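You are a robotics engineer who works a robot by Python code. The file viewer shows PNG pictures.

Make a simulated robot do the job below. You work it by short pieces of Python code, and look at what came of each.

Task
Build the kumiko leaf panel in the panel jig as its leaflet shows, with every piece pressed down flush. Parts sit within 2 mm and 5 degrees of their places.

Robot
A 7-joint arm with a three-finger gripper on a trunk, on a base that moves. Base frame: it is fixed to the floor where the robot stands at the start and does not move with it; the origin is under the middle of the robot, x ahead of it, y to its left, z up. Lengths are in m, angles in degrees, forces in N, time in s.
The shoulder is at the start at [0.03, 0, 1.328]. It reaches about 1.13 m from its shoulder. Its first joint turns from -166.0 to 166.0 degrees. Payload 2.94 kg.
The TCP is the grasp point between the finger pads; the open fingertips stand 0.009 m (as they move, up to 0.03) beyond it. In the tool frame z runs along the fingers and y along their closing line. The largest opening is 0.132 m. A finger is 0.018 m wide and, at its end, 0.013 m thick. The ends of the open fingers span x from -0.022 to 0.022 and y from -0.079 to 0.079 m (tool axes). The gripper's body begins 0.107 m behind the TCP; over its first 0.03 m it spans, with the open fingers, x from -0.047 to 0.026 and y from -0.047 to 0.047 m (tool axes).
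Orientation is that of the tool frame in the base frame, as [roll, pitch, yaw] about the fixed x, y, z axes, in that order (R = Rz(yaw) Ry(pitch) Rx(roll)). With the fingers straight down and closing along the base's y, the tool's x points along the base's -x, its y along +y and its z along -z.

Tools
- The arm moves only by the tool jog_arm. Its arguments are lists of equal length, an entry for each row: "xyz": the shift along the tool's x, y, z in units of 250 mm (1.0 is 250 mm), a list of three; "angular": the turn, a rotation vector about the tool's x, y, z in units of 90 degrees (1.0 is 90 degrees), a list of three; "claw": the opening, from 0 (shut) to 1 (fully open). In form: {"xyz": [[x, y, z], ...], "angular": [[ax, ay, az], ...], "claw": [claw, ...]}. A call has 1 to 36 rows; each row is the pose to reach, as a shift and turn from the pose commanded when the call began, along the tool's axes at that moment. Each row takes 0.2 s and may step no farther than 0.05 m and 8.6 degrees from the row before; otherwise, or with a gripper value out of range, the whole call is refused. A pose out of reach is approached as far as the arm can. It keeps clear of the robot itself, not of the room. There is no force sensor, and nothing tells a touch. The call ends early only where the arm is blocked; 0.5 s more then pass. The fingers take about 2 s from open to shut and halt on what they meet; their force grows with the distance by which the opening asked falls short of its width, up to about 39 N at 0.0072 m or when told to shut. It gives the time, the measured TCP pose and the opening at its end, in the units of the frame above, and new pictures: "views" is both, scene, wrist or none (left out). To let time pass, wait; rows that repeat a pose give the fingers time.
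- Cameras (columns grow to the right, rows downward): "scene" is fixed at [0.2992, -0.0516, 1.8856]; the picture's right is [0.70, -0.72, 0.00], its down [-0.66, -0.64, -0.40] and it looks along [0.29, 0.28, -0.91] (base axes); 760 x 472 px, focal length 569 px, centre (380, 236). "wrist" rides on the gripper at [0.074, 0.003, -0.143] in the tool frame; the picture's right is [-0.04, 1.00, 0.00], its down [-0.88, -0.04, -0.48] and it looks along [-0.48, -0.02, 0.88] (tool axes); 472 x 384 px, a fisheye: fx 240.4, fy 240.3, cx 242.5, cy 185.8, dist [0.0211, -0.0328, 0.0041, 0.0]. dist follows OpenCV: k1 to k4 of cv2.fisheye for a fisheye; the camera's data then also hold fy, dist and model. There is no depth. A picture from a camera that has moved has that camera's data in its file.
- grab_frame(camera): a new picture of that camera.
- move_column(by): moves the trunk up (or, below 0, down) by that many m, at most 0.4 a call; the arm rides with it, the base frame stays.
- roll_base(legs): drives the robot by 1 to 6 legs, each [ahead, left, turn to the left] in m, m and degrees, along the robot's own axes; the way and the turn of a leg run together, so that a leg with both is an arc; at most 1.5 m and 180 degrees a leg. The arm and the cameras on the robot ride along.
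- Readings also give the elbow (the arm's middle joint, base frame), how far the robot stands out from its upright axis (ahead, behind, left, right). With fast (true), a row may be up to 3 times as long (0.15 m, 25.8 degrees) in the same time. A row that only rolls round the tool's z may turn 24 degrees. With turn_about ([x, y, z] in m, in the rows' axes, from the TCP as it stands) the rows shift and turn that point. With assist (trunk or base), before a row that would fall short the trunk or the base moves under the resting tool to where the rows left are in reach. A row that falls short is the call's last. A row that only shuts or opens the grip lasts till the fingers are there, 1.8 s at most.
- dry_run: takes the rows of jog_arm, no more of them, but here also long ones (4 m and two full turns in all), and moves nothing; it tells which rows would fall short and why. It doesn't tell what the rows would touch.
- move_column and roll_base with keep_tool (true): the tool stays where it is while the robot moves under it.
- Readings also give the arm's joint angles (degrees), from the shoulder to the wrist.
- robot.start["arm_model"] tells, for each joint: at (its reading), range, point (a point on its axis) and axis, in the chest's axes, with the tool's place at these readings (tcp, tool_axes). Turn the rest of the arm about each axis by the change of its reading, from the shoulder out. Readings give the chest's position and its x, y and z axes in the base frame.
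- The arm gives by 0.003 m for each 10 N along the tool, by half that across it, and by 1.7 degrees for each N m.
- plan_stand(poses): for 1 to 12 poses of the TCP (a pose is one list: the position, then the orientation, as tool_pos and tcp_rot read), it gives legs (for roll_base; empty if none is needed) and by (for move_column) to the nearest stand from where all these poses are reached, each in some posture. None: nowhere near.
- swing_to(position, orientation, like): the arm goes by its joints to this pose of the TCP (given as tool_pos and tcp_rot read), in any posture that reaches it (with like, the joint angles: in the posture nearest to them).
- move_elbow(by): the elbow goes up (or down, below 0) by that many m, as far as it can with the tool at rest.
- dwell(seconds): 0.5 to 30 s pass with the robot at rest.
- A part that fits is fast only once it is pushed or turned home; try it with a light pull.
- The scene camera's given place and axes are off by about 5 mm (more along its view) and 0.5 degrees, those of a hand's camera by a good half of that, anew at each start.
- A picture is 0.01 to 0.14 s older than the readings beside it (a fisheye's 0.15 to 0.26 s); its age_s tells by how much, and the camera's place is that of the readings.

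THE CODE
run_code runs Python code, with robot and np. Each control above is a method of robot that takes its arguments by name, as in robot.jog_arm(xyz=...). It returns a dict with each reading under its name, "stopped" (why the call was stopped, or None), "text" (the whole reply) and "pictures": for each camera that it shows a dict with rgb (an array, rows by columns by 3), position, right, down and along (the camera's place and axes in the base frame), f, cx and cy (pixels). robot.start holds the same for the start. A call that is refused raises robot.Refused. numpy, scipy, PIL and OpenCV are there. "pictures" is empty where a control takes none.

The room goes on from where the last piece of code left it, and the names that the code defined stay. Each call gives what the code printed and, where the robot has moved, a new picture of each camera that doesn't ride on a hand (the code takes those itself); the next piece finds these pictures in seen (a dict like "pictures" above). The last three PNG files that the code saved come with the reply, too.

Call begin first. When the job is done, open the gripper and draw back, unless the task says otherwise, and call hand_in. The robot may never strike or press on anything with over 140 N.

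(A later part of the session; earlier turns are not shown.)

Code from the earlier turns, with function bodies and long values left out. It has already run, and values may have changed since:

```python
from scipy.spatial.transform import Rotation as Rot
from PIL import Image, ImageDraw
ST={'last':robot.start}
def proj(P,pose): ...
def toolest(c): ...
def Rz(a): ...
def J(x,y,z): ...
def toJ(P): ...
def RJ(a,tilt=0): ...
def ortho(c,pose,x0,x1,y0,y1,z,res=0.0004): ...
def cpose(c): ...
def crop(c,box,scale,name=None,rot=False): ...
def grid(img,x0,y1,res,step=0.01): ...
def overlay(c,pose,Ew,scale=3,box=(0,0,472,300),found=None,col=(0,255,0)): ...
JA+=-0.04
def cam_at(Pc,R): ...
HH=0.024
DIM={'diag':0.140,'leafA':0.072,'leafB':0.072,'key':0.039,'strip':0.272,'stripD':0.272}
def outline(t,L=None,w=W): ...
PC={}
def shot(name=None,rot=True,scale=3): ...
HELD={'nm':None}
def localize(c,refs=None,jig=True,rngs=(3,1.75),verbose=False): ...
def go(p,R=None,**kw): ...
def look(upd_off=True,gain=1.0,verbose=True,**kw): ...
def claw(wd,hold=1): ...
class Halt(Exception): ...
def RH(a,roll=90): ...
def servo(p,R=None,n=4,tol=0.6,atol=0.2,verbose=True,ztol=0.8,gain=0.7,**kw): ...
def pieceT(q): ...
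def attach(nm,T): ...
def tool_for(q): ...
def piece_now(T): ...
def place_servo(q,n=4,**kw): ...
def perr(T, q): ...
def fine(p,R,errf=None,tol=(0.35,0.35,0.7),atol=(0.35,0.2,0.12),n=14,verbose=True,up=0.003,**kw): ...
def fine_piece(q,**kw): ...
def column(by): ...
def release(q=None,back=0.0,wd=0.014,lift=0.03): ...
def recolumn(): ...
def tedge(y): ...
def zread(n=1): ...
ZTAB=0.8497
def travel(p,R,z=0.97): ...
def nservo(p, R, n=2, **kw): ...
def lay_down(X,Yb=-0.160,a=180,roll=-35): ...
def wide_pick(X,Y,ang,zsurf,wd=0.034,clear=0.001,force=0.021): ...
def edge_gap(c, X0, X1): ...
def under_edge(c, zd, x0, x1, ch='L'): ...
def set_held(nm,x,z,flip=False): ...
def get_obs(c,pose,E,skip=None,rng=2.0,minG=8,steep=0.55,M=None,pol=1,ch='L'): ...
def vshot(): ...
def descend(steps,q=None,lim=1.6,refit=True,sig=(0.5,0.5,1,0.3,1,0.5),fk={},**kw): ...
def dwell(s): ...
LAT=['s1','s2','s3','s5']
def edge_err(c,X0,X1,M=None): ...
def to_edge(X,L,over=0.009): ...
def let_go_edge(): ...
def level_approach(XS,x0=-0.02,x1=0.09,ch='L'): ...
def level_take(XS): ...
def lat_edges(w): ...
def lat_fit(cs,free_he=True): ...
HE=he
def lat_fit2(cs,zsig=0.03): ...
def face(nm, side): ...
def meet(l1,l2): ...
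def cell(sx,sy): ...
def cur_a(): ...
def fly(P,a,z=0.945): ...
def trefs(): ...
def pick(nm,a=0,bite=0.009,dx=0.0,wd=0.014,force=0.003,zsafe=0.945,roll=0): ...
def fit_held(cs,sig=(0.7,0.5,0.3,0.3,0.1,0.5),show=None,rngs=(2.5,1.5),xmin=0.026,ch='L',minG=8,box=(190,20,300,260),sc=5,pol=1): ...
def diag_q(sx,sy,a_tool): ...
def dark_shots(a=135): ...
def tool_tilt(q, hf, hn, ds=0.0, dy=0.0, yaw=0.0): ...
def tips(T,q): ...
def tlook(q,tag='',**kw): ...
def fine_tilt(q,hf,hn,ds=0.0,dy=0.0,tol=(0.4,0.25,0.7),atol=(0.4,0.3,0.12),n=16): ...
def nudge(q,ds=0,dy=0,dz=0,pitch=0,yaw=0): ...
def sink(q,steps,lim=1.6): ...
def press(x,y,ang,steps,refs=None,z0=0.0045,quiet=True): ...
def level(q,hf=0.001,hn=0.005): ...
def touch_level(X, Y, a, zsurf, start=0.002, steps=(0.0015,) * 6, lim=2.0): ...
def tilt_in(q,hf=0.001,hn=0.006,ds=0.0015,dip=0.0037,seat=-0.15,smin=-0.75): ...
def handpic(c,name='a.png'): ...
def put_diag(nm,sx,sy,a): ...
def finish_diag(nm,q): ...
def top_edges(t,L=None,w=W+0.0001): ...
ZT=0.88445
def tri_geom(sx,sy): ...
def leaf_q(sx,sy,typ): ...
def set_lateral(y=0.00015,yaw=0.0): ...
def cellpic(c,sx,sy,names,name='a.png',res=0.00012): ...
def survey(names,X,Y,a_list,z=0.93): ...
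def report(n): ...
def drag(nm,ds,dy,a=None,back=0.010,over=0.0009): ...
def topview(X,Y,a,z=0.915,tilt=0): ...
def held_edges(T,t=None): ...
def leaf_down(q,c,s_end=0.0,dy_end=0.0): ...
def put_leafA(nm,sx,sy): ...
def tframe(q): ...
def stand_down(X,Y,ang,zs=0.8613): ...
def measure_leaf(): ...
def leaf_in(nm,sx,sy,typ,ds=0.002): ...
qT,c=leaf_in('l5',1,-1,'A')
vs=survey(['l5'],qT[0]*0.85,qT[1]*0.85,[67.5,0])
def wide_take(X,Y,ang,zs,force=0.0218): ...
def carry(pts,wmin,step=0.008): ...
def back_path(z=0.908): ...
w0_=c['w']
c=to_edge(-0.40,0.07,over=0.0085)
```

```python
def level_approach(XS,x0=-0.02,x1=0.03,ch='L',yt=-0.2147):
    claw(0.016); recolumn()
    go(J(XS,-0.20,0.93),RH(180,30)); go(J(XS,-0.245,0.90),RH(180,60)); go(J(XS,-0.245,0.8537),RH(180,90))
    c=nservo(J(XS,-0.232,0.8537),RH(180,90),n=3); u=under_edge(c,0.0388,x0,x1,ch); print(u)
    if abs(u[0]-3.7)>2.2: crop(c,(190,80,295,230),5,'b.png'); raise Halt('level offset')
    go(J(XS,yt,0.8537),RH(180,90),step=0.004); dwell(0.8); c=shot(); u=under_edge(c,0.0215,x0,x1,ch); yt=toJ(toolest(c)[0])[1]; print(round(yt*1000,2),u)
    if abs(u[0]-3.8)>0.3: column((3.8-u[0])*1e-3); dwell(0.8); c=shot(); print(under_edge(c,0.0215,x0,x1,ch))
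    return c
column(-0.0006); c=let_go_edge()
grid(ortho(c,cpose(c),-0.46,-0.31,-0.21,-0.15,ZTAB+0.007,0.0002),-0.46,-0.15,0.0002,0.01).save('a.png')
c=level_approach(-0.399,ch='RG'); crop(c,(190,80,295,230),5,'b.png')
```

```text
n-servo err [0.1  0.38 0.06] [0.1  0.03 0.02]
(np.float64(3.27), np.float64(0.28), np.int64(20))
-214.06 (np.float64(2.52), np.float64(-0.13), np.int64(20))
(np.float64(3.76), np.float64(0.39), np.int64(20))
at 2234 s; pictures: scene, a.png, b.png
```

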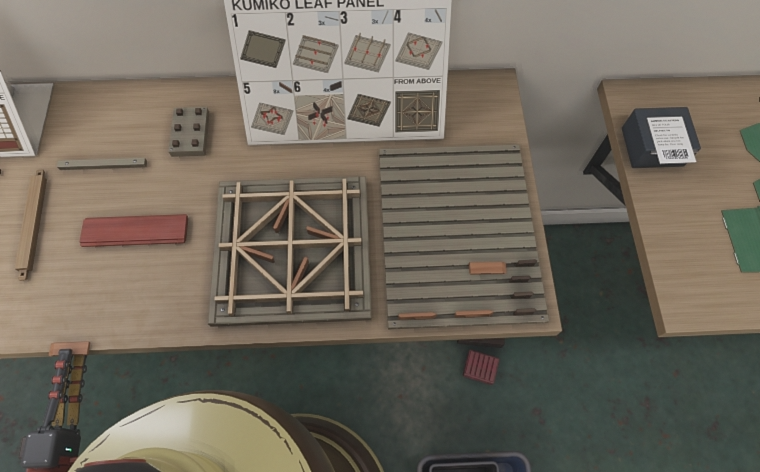

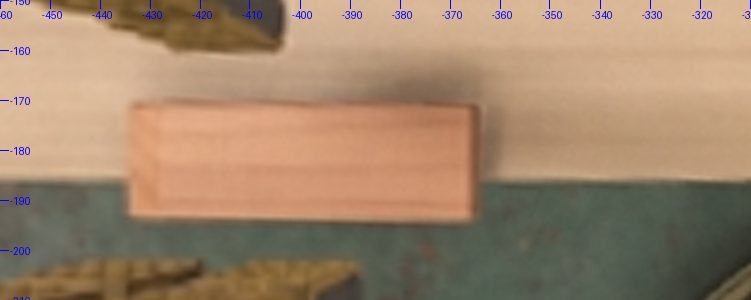

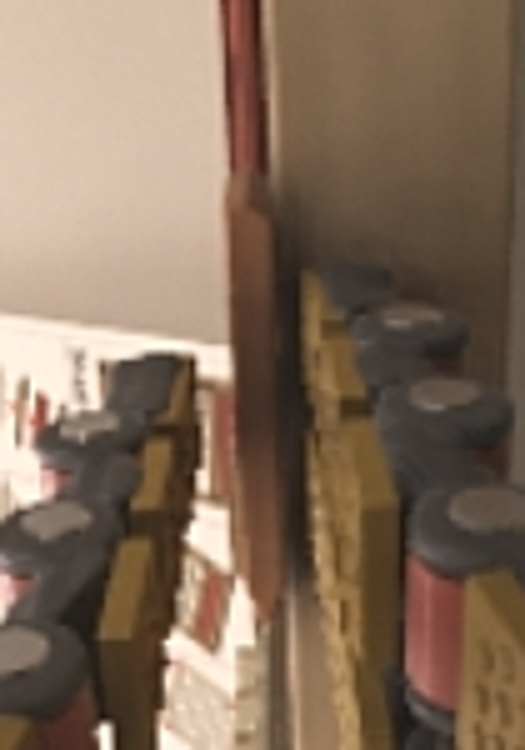

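```python
c=level_take(-0.399)
PC['l8']=dict(t='leafB',q=np.zeros(4),ch='R',ref=False); set_held('l8',-0.0015,0.0212,flip=True)
go(J(-0.15,-0.1,0.96),RJ(180))
touch_level(0.053,-0.1062,180,ZT,lim=1.4,steps=(0.001,)*9); measure_leaf()
```

```text
grip 0.0069
 touch lag 1.95 z 21.14 was 21.2 pitch -0.01 was 0.0
in hand [-2.21  0.29 21.15] yaw 0.06 pitch -0.01 D [-0.71  0.14  0.    0.05 -0.    0.06] n 16
at 2263 s; pictures: scene, b.png
```

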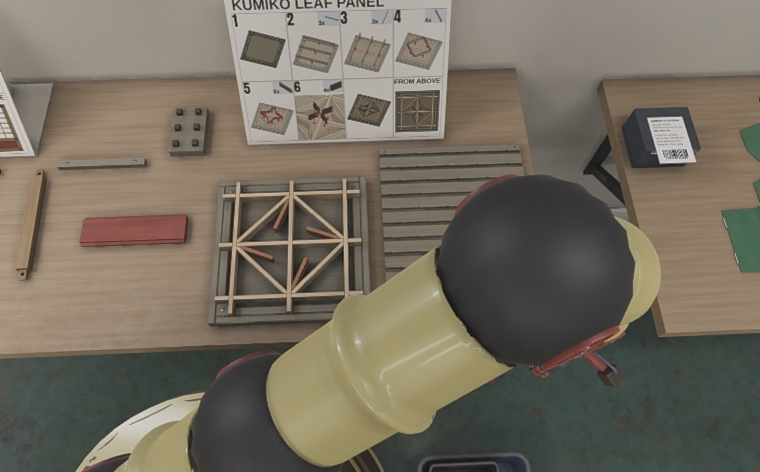

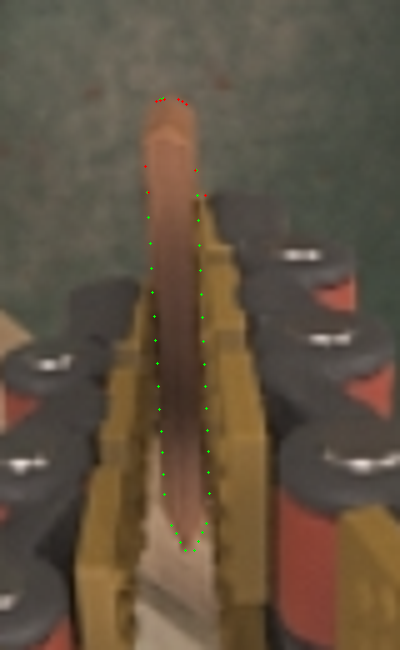

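```python
def poly(t,q,ds=0,lat_blunt=0):
    o=outline(t); L=DIM[t]; o=o+np.c_[np.full(len(o),ds),lat_blunt*(L/2-o[:,0])/L]
    return (np.c_[o,np.zeros(len(o))]@Rz(q[3]).T)[:,:2]+q[:2]
def pgap(P,Q):
    g=-1
    for A,B in ((P,Q),(Q,P)):
        for i in range(len(A)):
            d=A[(i+1)%len(A)]-A[i]; n=np.array([d[1],-d[0]])/np.linalg.norm(d); g=max(g,((B-A[i])@n).min())
    return g*1000
def fine_tilt(q,hf,hn,ds=0.0,dy=0.0,tol=(0.45,0.28,0.7),atol=(0.4,0.35,0.14),n=35,yaw=0.0):
    p,R=tool_tilt(q,hf,hn,ds,dy,yaw); o,Rf,sx=tframe(q)
    def errf(T):
        f_,n_=tips(T,q); e=(f_+n_)/2-np.array([ds,dy,(hf+hn)/2])*1000
        return e,Rf.T@Rot.from_matrix(T[1]@R.T).as_rotvec(degrees=True)
    return fine(p,R,errf=errf,tol=tol,atol=atol,n=n,refs=LAT,jig=False)
def leafB_in(nm,sx,sy,partner,inw=0.002):
    q,_=leaf_q(sx,sy,'B'); ST['q']=q; PC[nm]['nom']=q.copy(); PA=poly('leafA',PC[partner]['q'])
    print('gap entry',round(pgap(PA,poly('leafB',q,0,inw)),2),'final',round(pgap(PA,poly('leafB',q)),2))
    a=q[3] if HELD['T'][1][0,0]<0 else (q[3]+180+90)%360-90
    fly(J(q[0],q[1],0),a,0.945); yw=-np.degrees(inw/0.071)
    c=fine_tilt(q,0.001,0.006,ds=0.002,dy=-inw/2+0.0001,yaw=yw,tol=(0.6,0.35,0.8),atol=(0.4,0.4,0.25))
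    if not c['good']: raise Halt('no fine')
    column(-0.0037-(c['T'][0][2]-ST['want'][0][2])); c=tlook(q,'dip')
    for i in range(3):
        nudge(q,ds=-c['far'][0]-0.1,dy=-0.6*(c['far'][1]-0.1)); c=tlook(q,'seat')
        if c['far'][0]<0.45: break
    column(-0.0045); c=tlook(q,'down')
    if c['lag']>1.8: raise Halt('blocked')
    d=c['near'][2]-c['far'][2]; nudge(q,dz=-d/2,pitch=np.degrees(d/71),ds=-0.2); c=tlook(q,'level')
    for i in range(5):
        room=c['T'][0][2]-(ZT+0.0283)
        if room<0.0005: break
        column(-min(room,0.005)); c=tlook(q,'sink')
        if c['lag']>1.8: raise Halt('blocked')
    return q,c
def trim(q,c,s_end=0.0,dy_end=0.0):
    for i in range(6):
        es=c['far'][0]-s_end; ef=c['far'][1]; en=c['near'][1]-dy_end
        if abs(es)<0.4 and abs(en)<0.4 and abs(ef)<0.5: break
        yw=-np.degrees((en-ef)/(DIM[PC[HELD['nm']]['t']]*1000)); ey=(en+ef)/2
        nudge(q,ds=-np.sign(es)*max(abs(es),0.5)*(abs(es)>=0.4),dy=-ey,yaw=yw if abs(yw)>0.3 else 0,dz=max(0,(ZT+0.0283-c['T'][0][2])*1000)); c=tlook(q,'trim')
    return c
qT,c=leafB_in('l8',-1,-1,'l2'); c1=c
c=trim(qT,c)
Image.fromarray(np.hstack([np.array(overlay(k,HE,held_edges(HELD['T']),5,(190,60,300,220))) for k in (c1,c)])).save('a.png')
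```

```text
gap entry 2.76 final 1.98
 fine 3 pos [ 0.09 -0.26 -0.06] [ 0.08 -0.1   0.12] OK
  dip far [ 2.54  0.   -2.92] near [ 2.34 -1.89  2.16] lag -0.24 w 0.0069
  seat far [ 0.35 -0.13 -3.34] near [ 0.14 -2.02  1.79] lag -0.63 w 0.0069
  down far [ 0.37  0.54 -7.9 ] near [ 0.16 -1.38 -2.81] lag -0.71 w 0.0069
  level far [-0.14  1.   -8.24] near [-0.17 -0.92 -8.17] lag -1.02 w 0.0069
  sink far [ -0.17   1.22 -13.49] near [ -0.19  -0.71 -13.43] lag -1.27 w 0.0069
  sink far [ -0.09   0.76 -16.09] near [ -0.12  -1.16 -16.04] lag -0.49 w 0.0069
  sink far [ -0.44   1.17 -17.3 ] near [ -0.47  -0.74 -17.23] lag -0.9 w 0.0069
  trim far [  0.84   0.21 -16.89] near [  0.84   0.18 -16.94] lag -0.97 w 0.0069
  trim far [  0.02   0.23 -16.56] near [  0.02   0.2  -16.6 ] lag -0.71 w 0.0069
at 2293 s; pictures: scene, a.png
```

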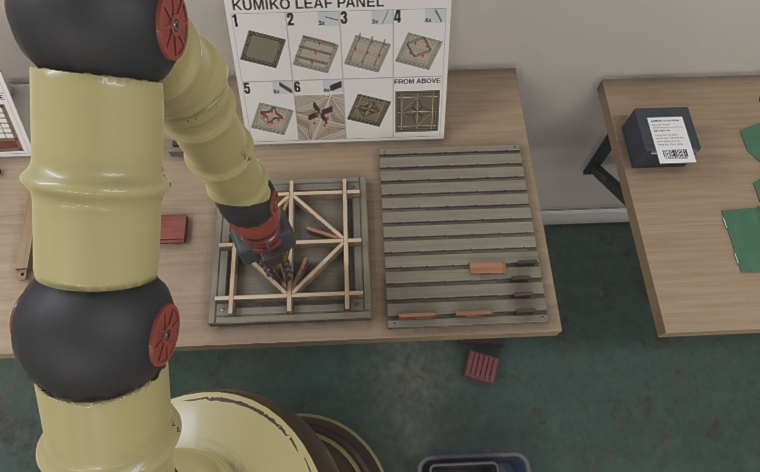

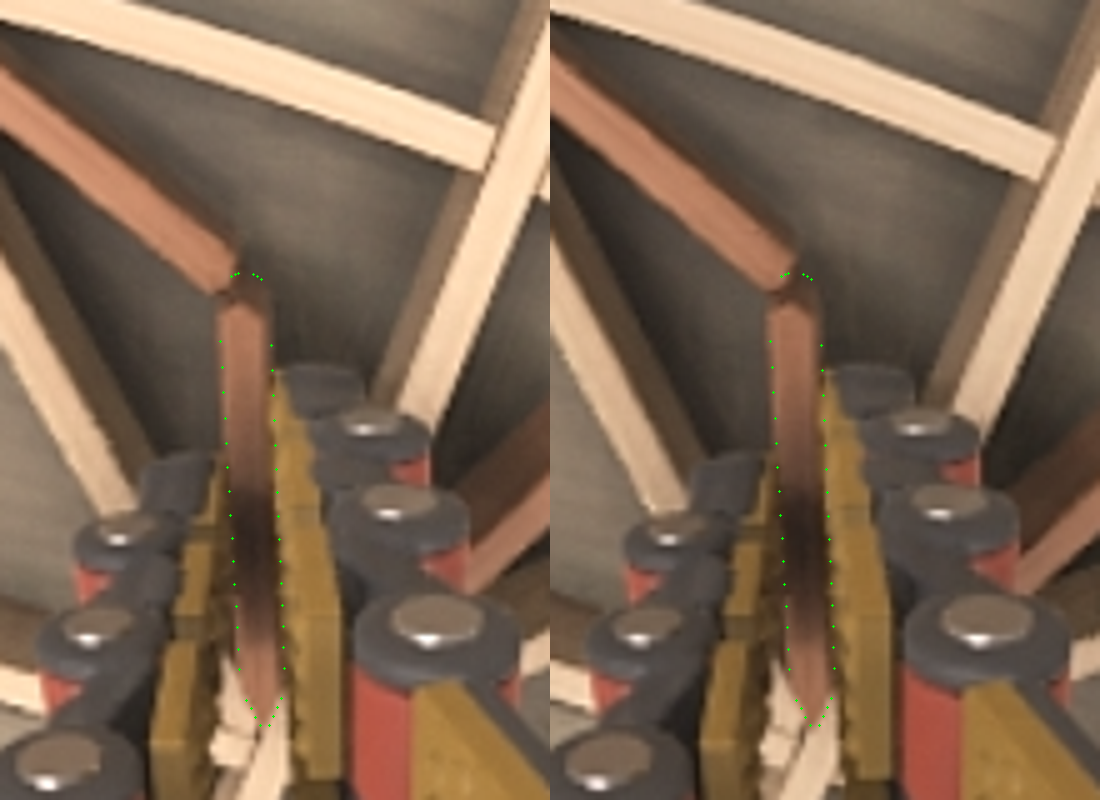

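```python
release(qT,wd=0.012,lift=0.025)
vs=survey(['l8','l2'],-0.04,-0.04,[-67,0,70]); cellpic(vs[1],-1,-1,['l8','l2'],res=0.00014)
```

```text
l8 along -0.25 lat sharp -0.90 lat blunt 0.31
l2 along 0.53 lat sharp -0.08 lat blunt -0.08
at 2306 s; pictures: scene, a.png
```

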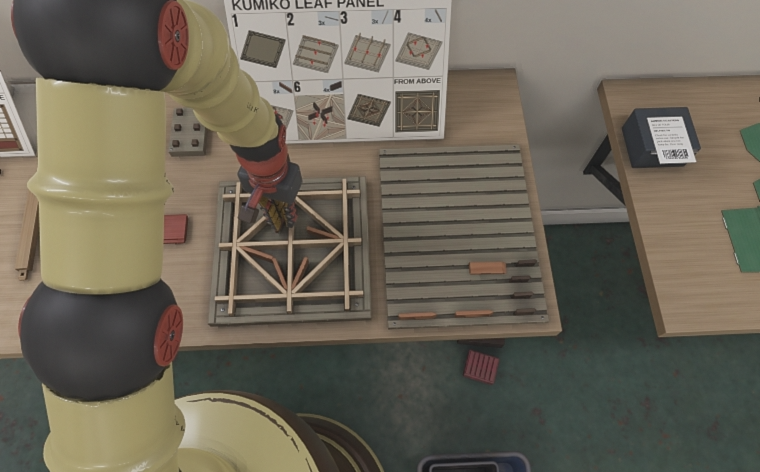

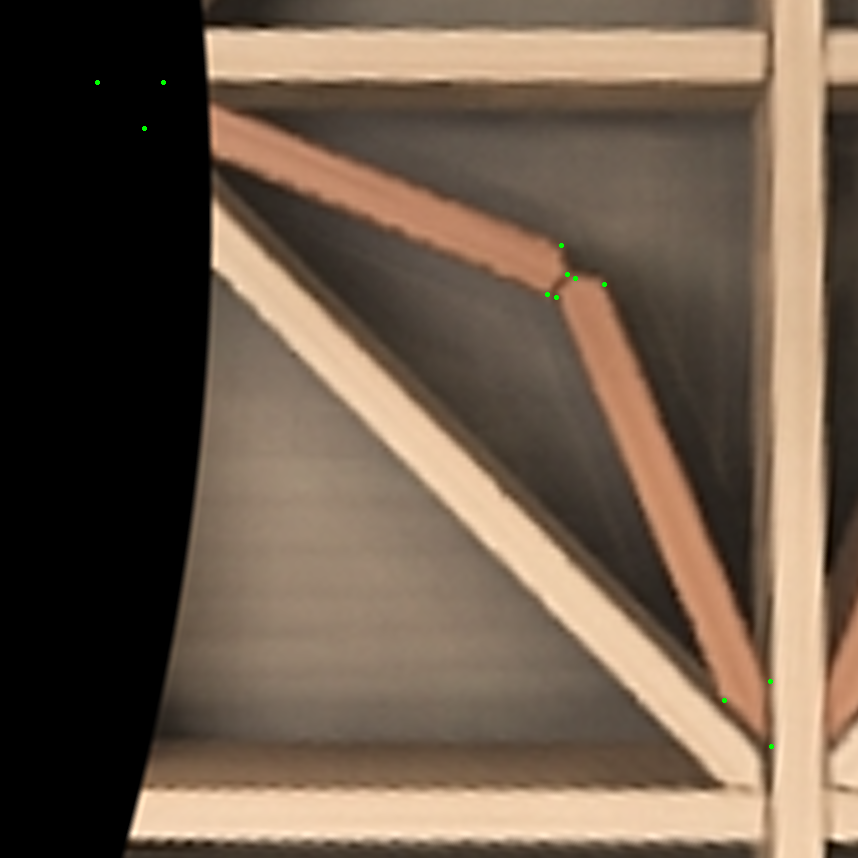

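```python
R=RJ(180); p=cam_at(J(0.385,-0.075,0),R); fly(p,180,0.95); c=vshot()
try:
    localize(c)
except Exception as e: print('loc',e)
print(c.keys())
im=ortho(c,cpose(c) if 'pose' not in c else c['pose'],0.28,0.50,-0.18,0.0,0.8685,0.00025)
im=grid(im,0.28,0.0,0.00025); 
(im if hasattr(im,'save') else Image.fromarray(im)).save('a.png')
```

```text
dict_keys(['position', 'right', 'down', 'along', 'f', 'cx', 'cy', 'fy', 'dist', 'model', 'age_s', 'rgb', 'tool', 'w', 'cmd', 'M', '_L', '_R', 'T', 'pose', 'found'])
at 2312 s; pictures: scene, a.png
```

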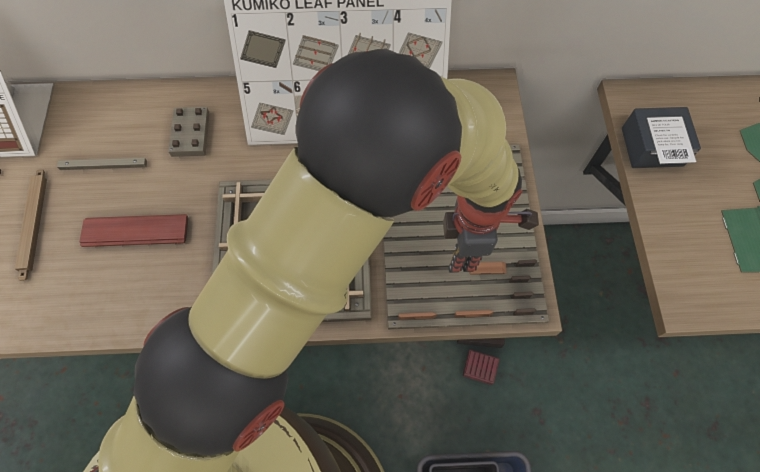

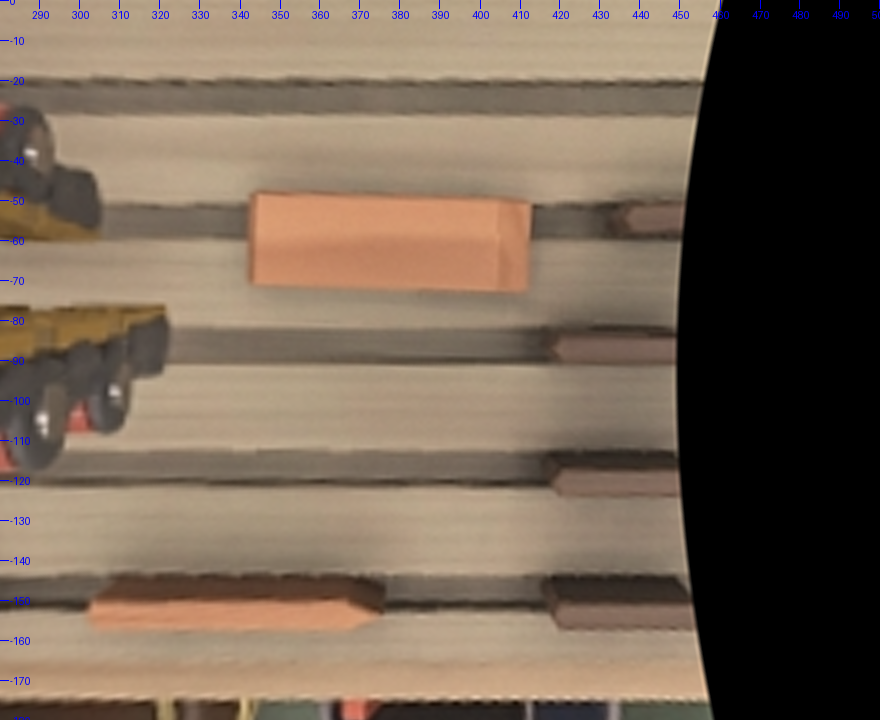

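```python
c=wide_take(0.3757,-0.060,178.5,0.8615)
print(ST['last']['gripper_width'])
```

```text
at [376.43 -59.27 893.42] err [0.73 0.73 0.12] aerr [-0.04  0.1  -0.22] w 0.0319
 down at 891.95 lag 0.93
wide grip 0.0235
0.0235
at 2330 s; pictures: scene, b.png
```

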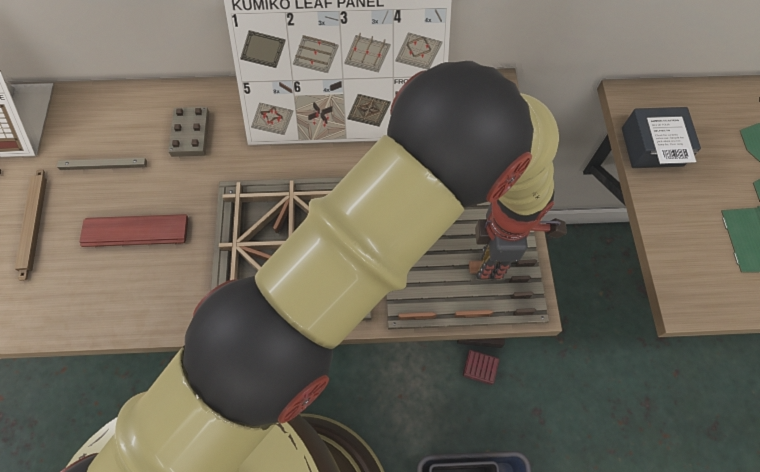

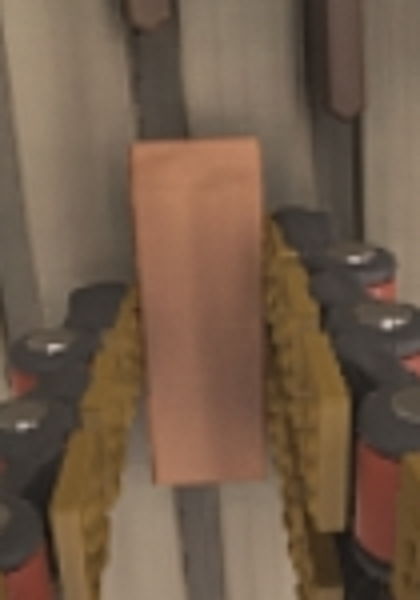

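```python
p,R=ST['want']
carry([(np.array([p[0],p[1],0.908]),178.5)]+back_path(),0.0224)
c=to_edge(-0.40,0.07,over=0.0085); crop(c,(170,60,315,250),4,'b.png')
```

```text
carried 0.0235
 edge err [ 0.97  1.63 -1.99] [-0.02 -0.09 -0.06] -0.58 30
 edge err [0.25 1.21 0.25] [-0.02 -0.1  -0.09] -0.64 30
 edge err [ 0.5  -0.06  0.71] [-0.01 -0.13 -0.12] -1.1 30
at 2376 s; pictures: scene, b.png
```

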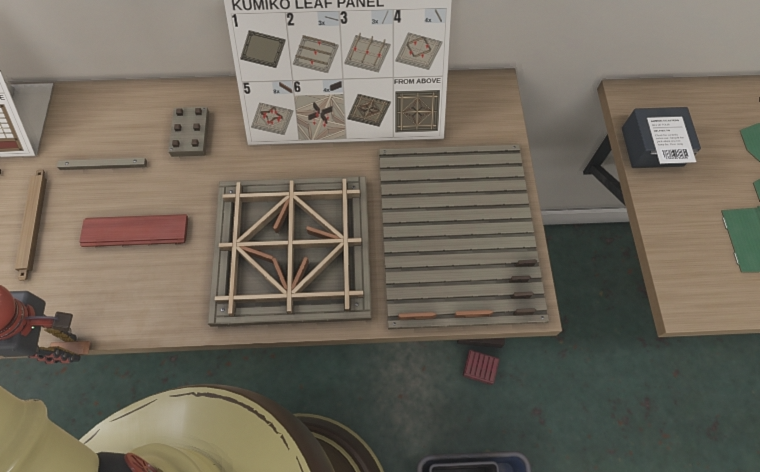

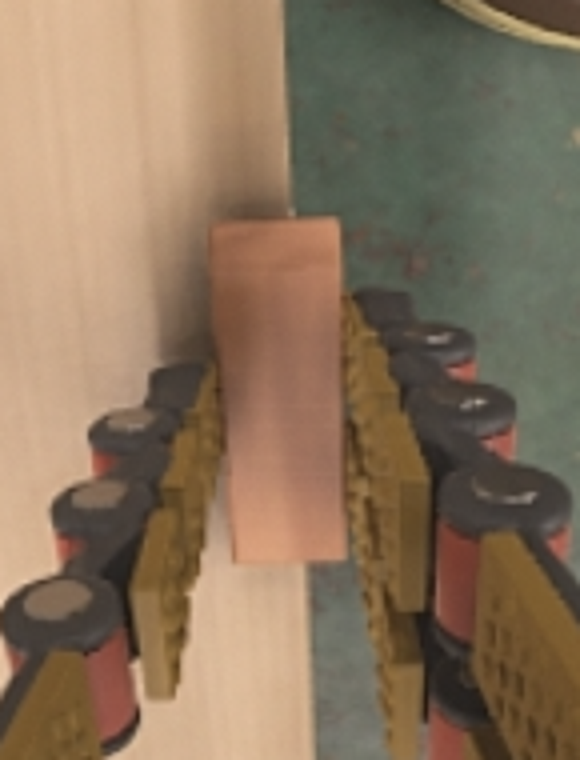

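```python
column(-0.0006); c=let_go_edge(); crop(c,(170,60,315,250),4,'a.png')
c=level_approach(-0.399,ch='RG'); crop(c,(170,60,315,250),4,'b.png')
```

```text
n-servo err [ 0.3  -0.29 -0.11] [ 0.04 -0.04 -0.06]
(np.float64(2.47), np.float64(-0.57), np.int64(20))
-214.03 (np.float64(3.66), np.float64(0.14), np.int64(20))
at 2395 s; pictures: scene, a.png, b.png
```

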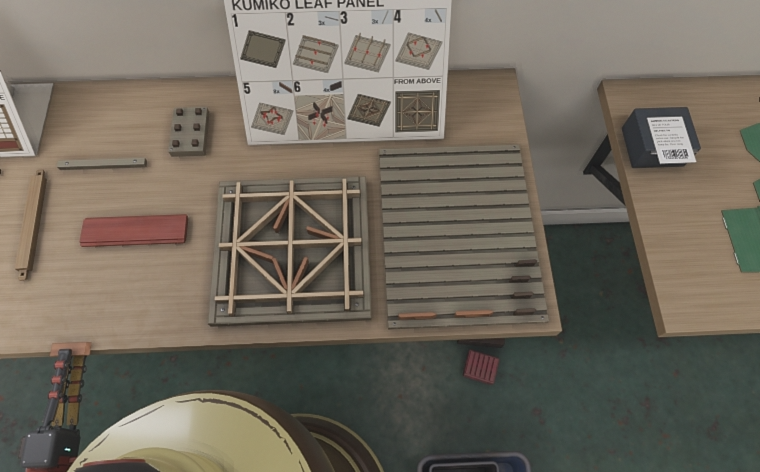

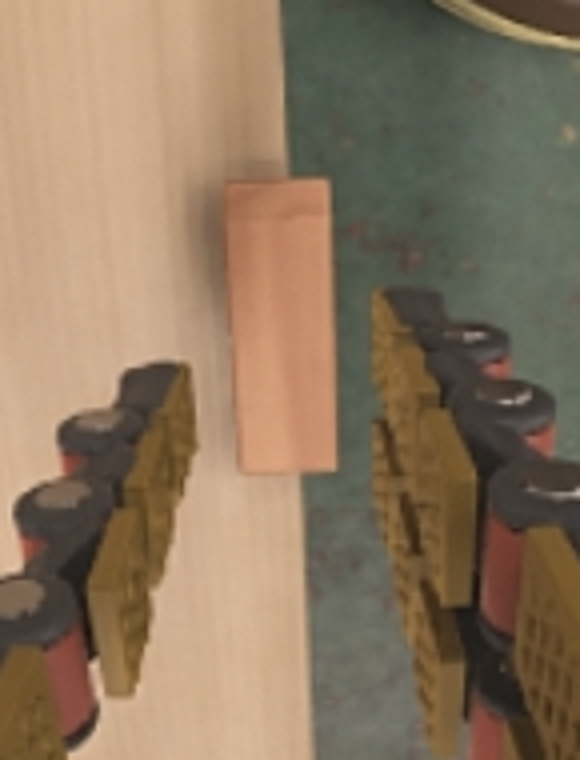

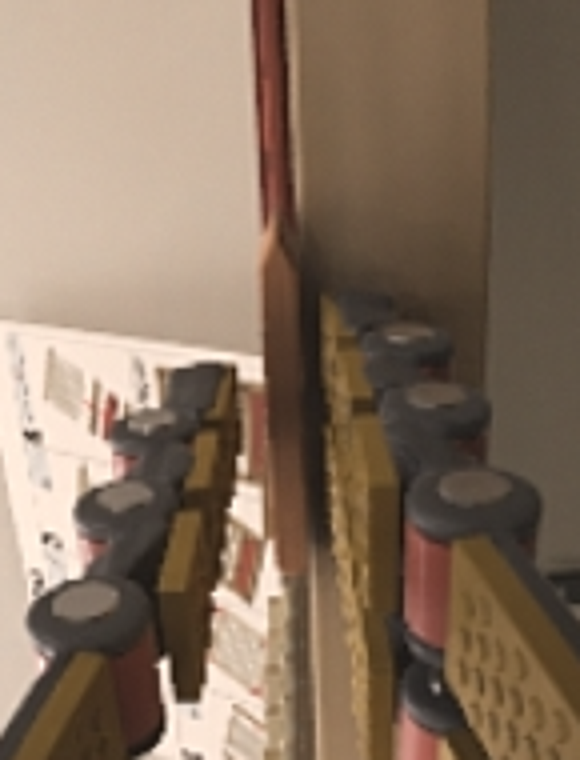

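```python
c=level_take(-0.399); PC['l7']['t']='leafB'; PC['l7']['ref']=False
set_held('l7',0.0015,0.0212,flip=False); handpic(c,'a.png')
go(J(-0.15,-0.1,0.96),RJ(180)); touch_level(0.053,-0.1062,180,ZT,lim=1.4,steps=(0.001,)*9); measure_leaf()
```

```text
grip 0.0068
 touch lag 2.09 z 19.29 was 21.2 pitch 0.0 was -0.0
in hand [ 0.1   0.28 19.29] yaw 0.04 pitch 0.0 D [-1.4   0.13  0.    0.19 -0.    0.04] n 17
at 2427 s; pictures: scene, a.png, b.png
```

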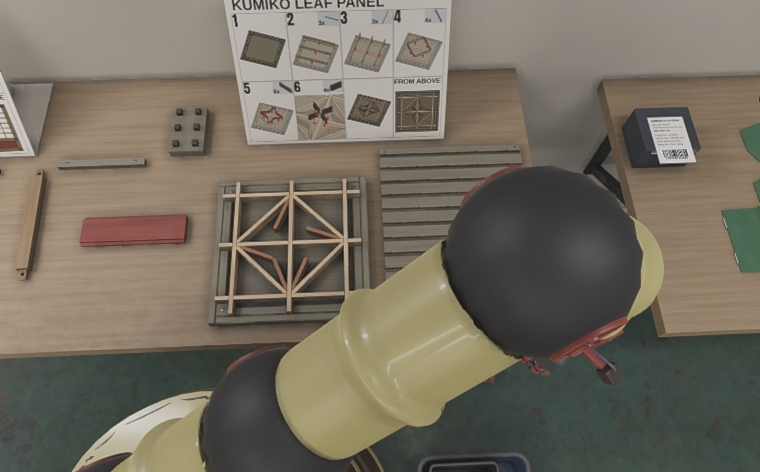

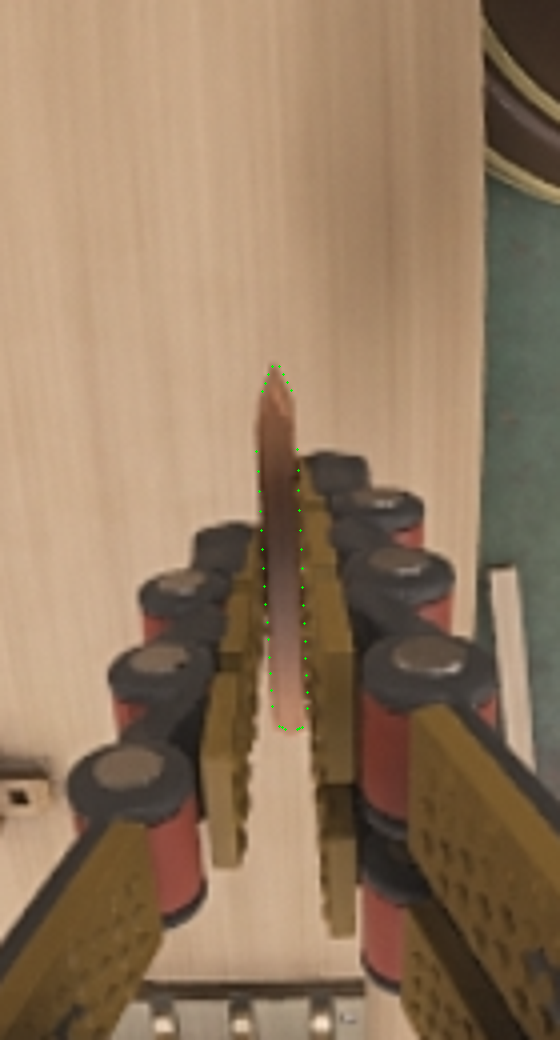

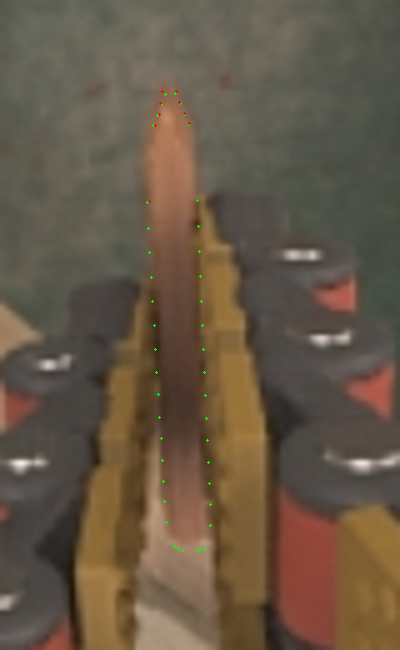

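```python
def zoom_ends(cs,T,name='a.png',sc=14):
    t=PC[HELD['nm']]['t']; o=outline(t); sx=np.sign(T[1][0,0]); L=DIM[t]
    tiles=[]
    for c in cs:
        col=[]
        for end in (1,-1):
            zz=-HH+0.0003 if end>0 else 0
            P=np.c_[o,np.full(len(o),zz)]@T[1].T+T[0]; uvp=proj(P,HE)
            tip=proj((np.array([[end*sx*L/2,0,zz]])@T[1].T+T[0]),HE)[0]
            x0=int(tip[0])-12; y0=int(tip[1])-(10 if end>0 else 16); box=(x0,y0,x0+25,y0+26)
            im=Image.fromarray(c['rgb']).crop(box).resize((25*sc,26*sc),Image.BICUBIC); d=ImageDraw.Draw(im)
            pts=[((u-x0+0.5)*sc,(v-y0+0.5)*sc) for u,v in uvp]; d.line(pts+pts[:1],fill=(0,255,0))
            col.append(np.array(im))
        tiles.append(np.vstack(col))
    Image.fromarray(np.hstack(tiles)).save(name)
dwell(0.8); cA=shot()
fly(J(0.30,-0.25,0),135,0.945); dwell(0.8); cB=shot()
fly(J(0.18,-0.13,0),90,0.945); dwell(0.8); cC=shot()
zoom_ends([cA,cB,cC],HELD['T'])
```

```text
at 2434 s; pictures: scene, a.png
```

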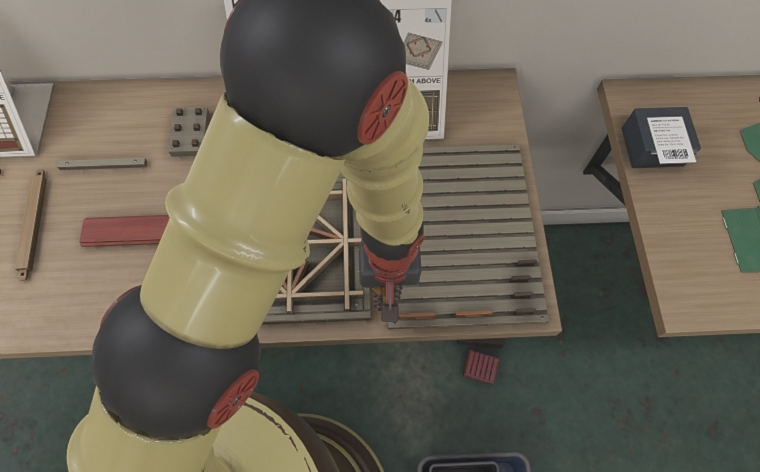

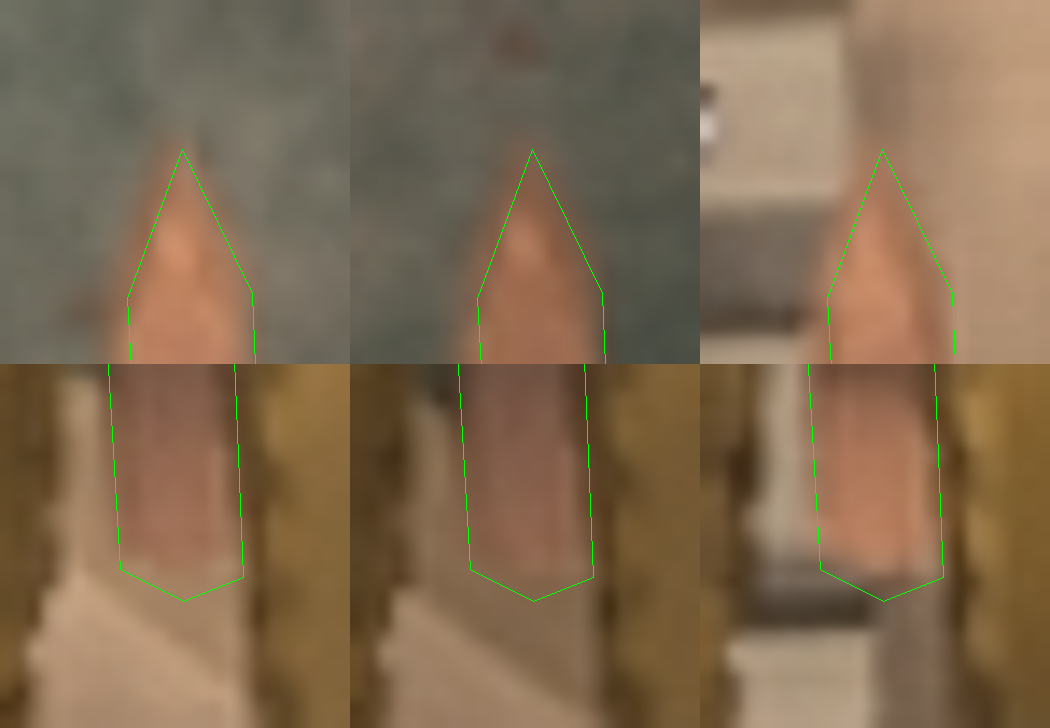

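```python
def touch_fine(X,Y,a,zsurf,start=0.0035,step=0.0006,n=11,lim=1.0):
    hp,hR=HELD['T']; R=RJ(a); P=J(X,Y,zsurf+HH+hp[2]+start)-R@[hp[0],0,0]
    fly(P,a,max(0.935,P[2]+0.006)); go(P,R,step=0.006); dwell(0.8); c=look(verbose=False,refs=LAT,jig=False,gain=0.6); go(P,R); dwell(0.8); tot=0; out=[]
    c=look(upd_off=False,verbose=False,refs=LAT,jig=False); lag0=(c['T'][0][2]-ST['want'][0][2])*1000
    for i in range(n):
        column(-step); tot+=step; dwell(0.6); c=look(upd_off=False,verbose=False,refs=LAT,jig=False); lag=(c['T'][0][2]-ST['want'][0][2])*1000-lag0
        out.append((float(round((c['T'][0][2]-zsurf-HH)*1000,2)),float(round(lag,2))))
        if lag>lim: break
    print(' lag0',round(lag0,2),out); c2=c
    column(tot); dwell(0.6); return c2,out
c,out=touch_fine(0.053,-0.1062,180,ZT)
c2=shot(); zoom_ends([c,c2],HELD['T'])
```

```text
lag0 -0.15 [(21.99, -0.05), (21.99, 0.55), (20.65, -0.18), (20.61, 0.37), (19.3, -0.33), (19.41, 0.37), (19.39, 0.95), (19.4, 1.56)]
at 2450 s; pictures: scene, a.png
```

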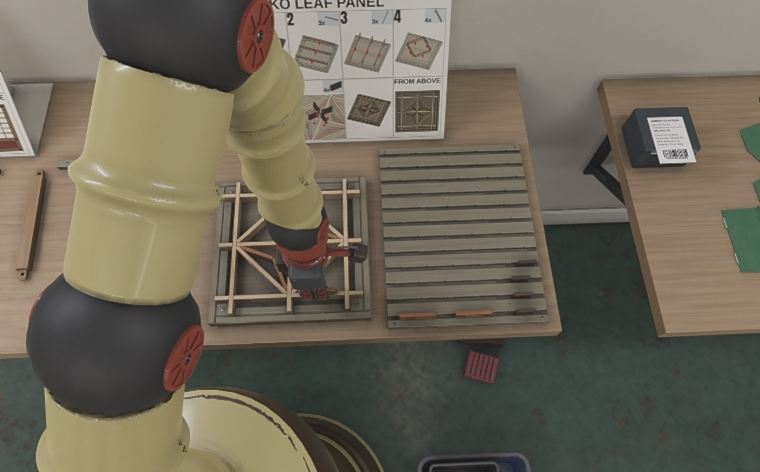

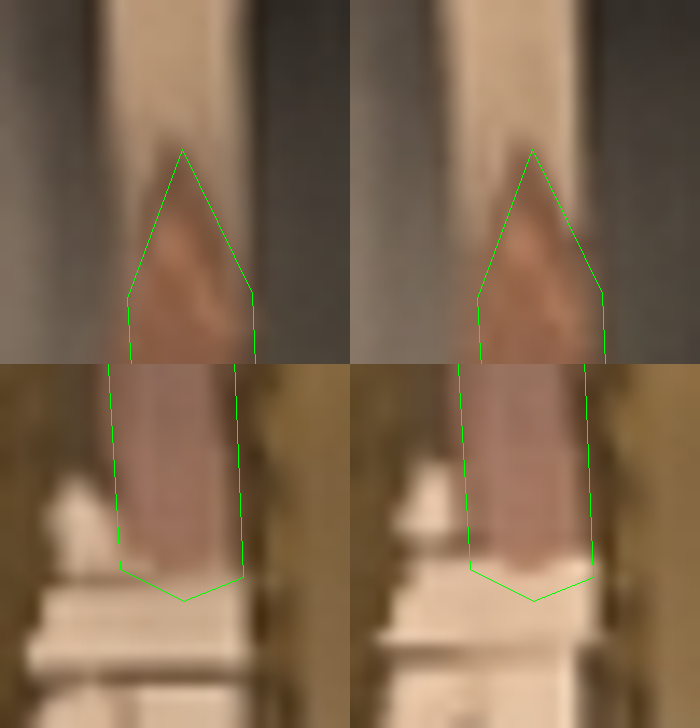

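```python
np.set_printoptions(linewidth=200)
T=HELD['T']
for c_ in (cA,cB):
    for xx in (0.024,0.027):
        e=proj(np.array([[xx,0.0035+0.00015,T[0][2]],[xx,-0.0035+0.00015,T[0][2]]]),HE); print(np.round(e,2))
        v=int(round(e[0,1])); u0=int(e[1,0])-4
        print(u0,'..'); 
        for k in range(3): print(c_['rgb'][v,u0:u0+19,k])
```

```text
[[243.83 133.57]
 [233.81 134.01]]
229 ..
[112 113 112 109 110 128 153 177 176 170 166 166 171 168 159 145 141 105  79]
[107 109 108 102  95  98 109 125 122 117 115 116 120 119 115 110 114  86  68]
[94 95 94 87 78 76 81 96 93 88 86 87 91 90 84 77 84 63 55]
[[243.65 129.45]
 [233.57 129.89]]
229 ..
[116 111 108 111 125 145 166 184 183 179 177 179 182 183 164 131 110 104 101]
[110 106 103 100 101 107 117 130 128 123 122 122 126 130 124 109 101 101 100]
[97 94 90 86 82 81 87 98 95 92 90 91 93 99 98 89 85 87 87]
[[243.83 133.57]
 [233.81 134.01]]
229 ..
[ 88  88  90  93  93 108 131 151 150 146 142 144 145 146 138 127 128  95  72]
[ 88  88  89  89  81  82  92 105 103 100  96  98  99 101  99  95 104  80  62]
[77 77 79 79 68 64 70 81 77 74 72 75 76 78 73 67 77 59 51]
[[243.65 129.45]
 [233.57 129.89]]
229 ..
[ 89  91  91  95 106 125 144 156 154 150 149 152 153 154 135 100  79  74  73]
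[ 88  89  89  88  86  91  99 107 106 103 102 104 105 110 102  85  76  76  77]
[77 79 78 75 69 70 75 81 79 76 76 78 78 84 81 69 65 66 66]
at 2450 s; pictures: none, as the robot has not moved
```

```python
hp,hR=HELD['T']; HELD['T']=HELD['T0']=(np.array([0.0009,0.00025,0.01935]),hR)
qT,c=leafB_in('l7',-1,1,'l6'); print(qT); handpic(c,'a.png')
```

```text
gap entry 1.15 final 0.38
 fine 2 pos [ 0.59  0.03 -0.2 ] [ 0.03  0.07 -0.17] OK
  dip far [ 2.38  0.18 -2.64] near [ 2.18 -2.03  2.19] lag -0.22 w 0.0068
  seat far [ 0.25  0.81 -2.86] near [ 0.05 -1.41  1.97] lag -0.44 w 0.0068
  down far [ 0.33  0.6  -7.14] near [ 0.13 -1.61 -2.34] lag -0.23 w 0.0068
  level far [ 0.67  0.9  -7.35] near [ 0.63 -1.32 -6.86] lag -0.2 w 0.0068
  sink far [  0.78   0.88 -12.62] near [  0.75  -1.34 -12.13] lag -0.47 w 0.0068
  sink far [  0.34   0.87 -15.14] near [  0.31  -1.35 -14.65] lag -0.31 w 0.0068
[ -0.065    0.0174   0.8844 202.4595]
at 2472 s; pictures: scene, a.png
```

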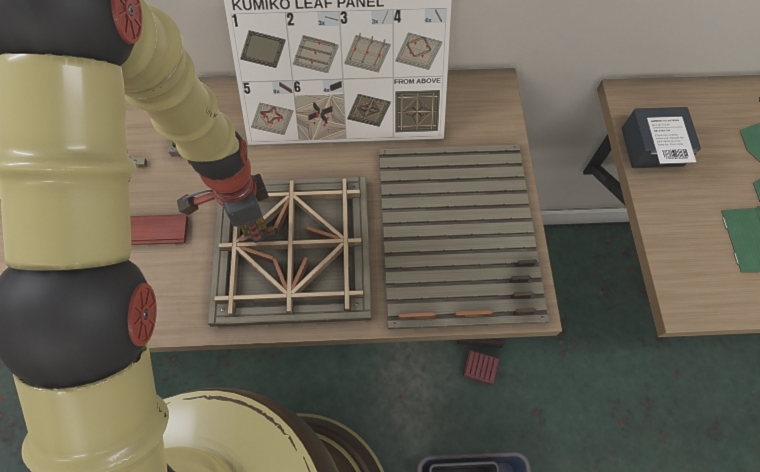

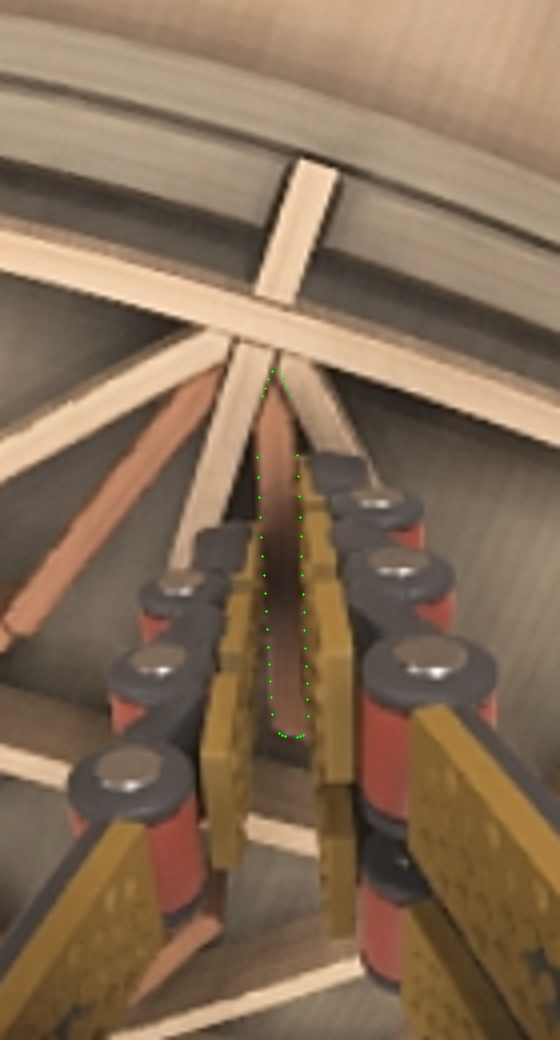

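```python
c=trim(qT,c); release(qT,wd=0.012,lift=0.025)
vs=survey(['l7','l6'],-0.04,0.04,[45,135]); cellpic(vs[0],-1,1,['l7','l6'])
```

```text
trim far [  0.06   0.34 -15.54] near [  0.05   0.58 -14.87] lag -0.62 w 0.0068
  trim far [  0.08   0.11 -15.33] near [  0.07   0.25 -14.57] lag -0.52 w 0.0068
l7 along -1.53 lat sharp -1.35 lat blunt 1.91
l6 along 0.06 lat sharp 0.56 lat blunt -1.52
at 2484 s; pictures: scene, a.png
```

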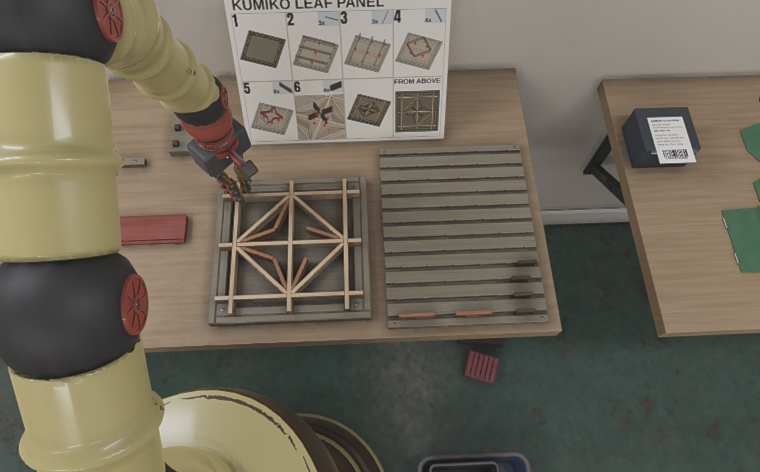

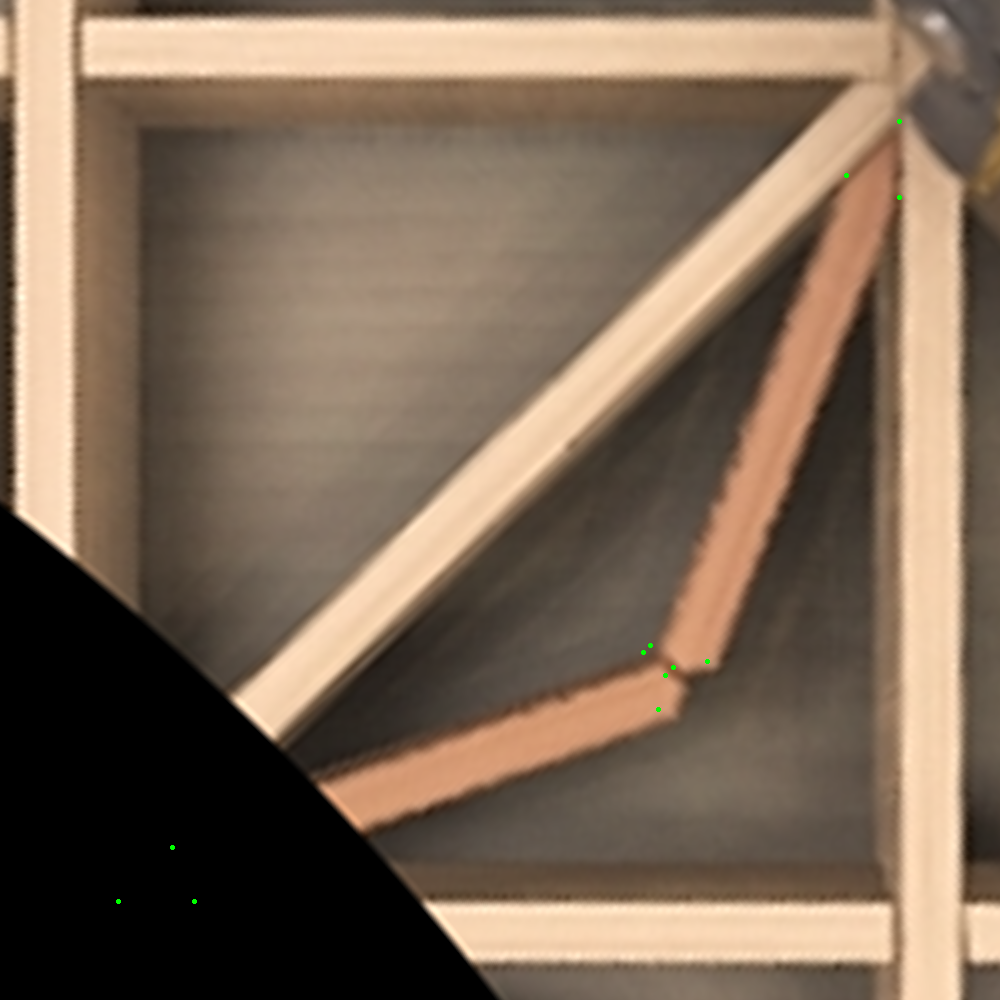

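```python
print(PC['l4'],PC['l1'])
cb=pick('l4',a=0,bite=0.0075,dx=-0.0016); print(np.round(HELD['T'][0]*1000,2),np.round(HELD['T'][1],3)); dwell(0.8); c=shot(); handpic(c,'a.png')
```

```text
{'t': 'leafA', 'q': array([ 0.3397, -0.1507,  0.8773, -0.0106]), 'ch': 'R'} {'t': 'leafA', 'q': array([ 0.2343, -0.1506,  0.8767, -0.0414]), 'ch': 'R'}
at [ 337.52 -150.94  897.04] err [-0.57 -0.26 -0.51] aerr [ 0.09  0.27 -0.25] w 0.0143
grip 0.0069
[-2.27  0.24 19.68] [[-1.     0.004  0.005]
 [ 0.004  1.     0.002]
 [-0.005  0.002 -1.   ]]
at 2503 s; pictures: scene, a.png
```

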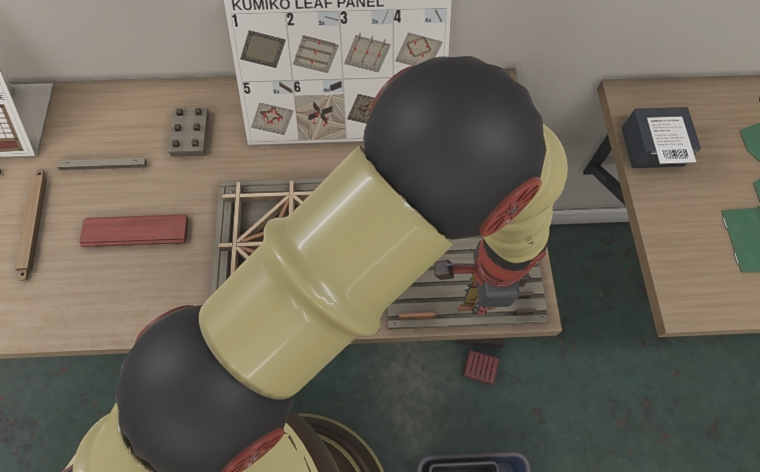

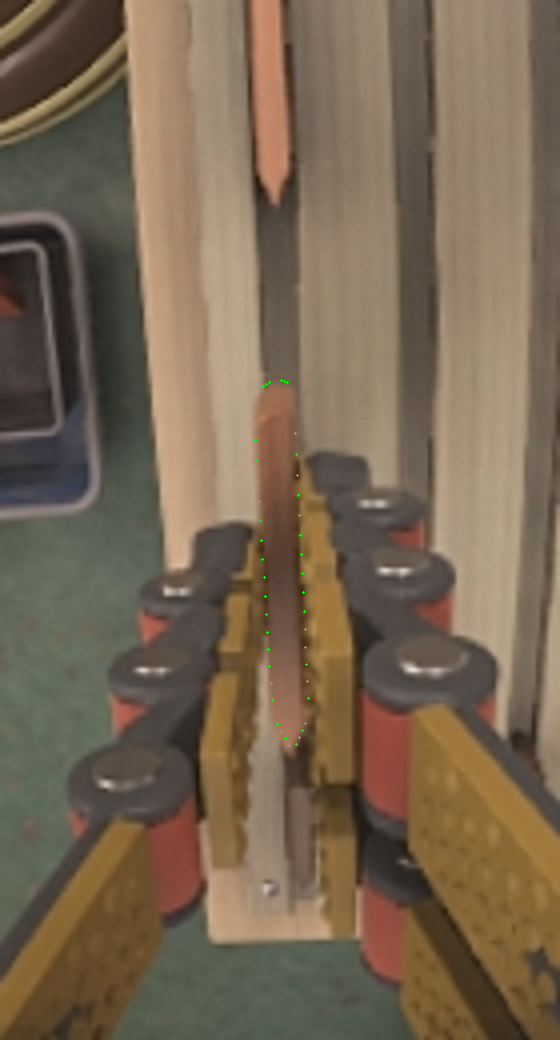

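```python
fly(J(0.1,-0.11,0),90,0.955); fly(J(-0.2,-0.12,0),180,0.955); go(J(-0.40,-0.13,0.955),RJ(180)); recolumn()
c1,c2=lay_down(-0.40)
go(J(-0.40,-0.148,0.93),RJ(180)); dwell(0.8); c=shot()
im=grid(ortho(c,cpose(c),-0.46,-0.34,-0.20,-0.11,ZTAB+0.007,0.0002),-0.46,-0.11,0.0002); im.save('a.png'); crop(c2,(170,60,315,250),3,'b.png')
```

```text
n-servo err [-0.29  0.93 -0.44] [ 0.04 -0.13 -0.07]
at 2525 s; pictures: scene, a.png, b.png
```

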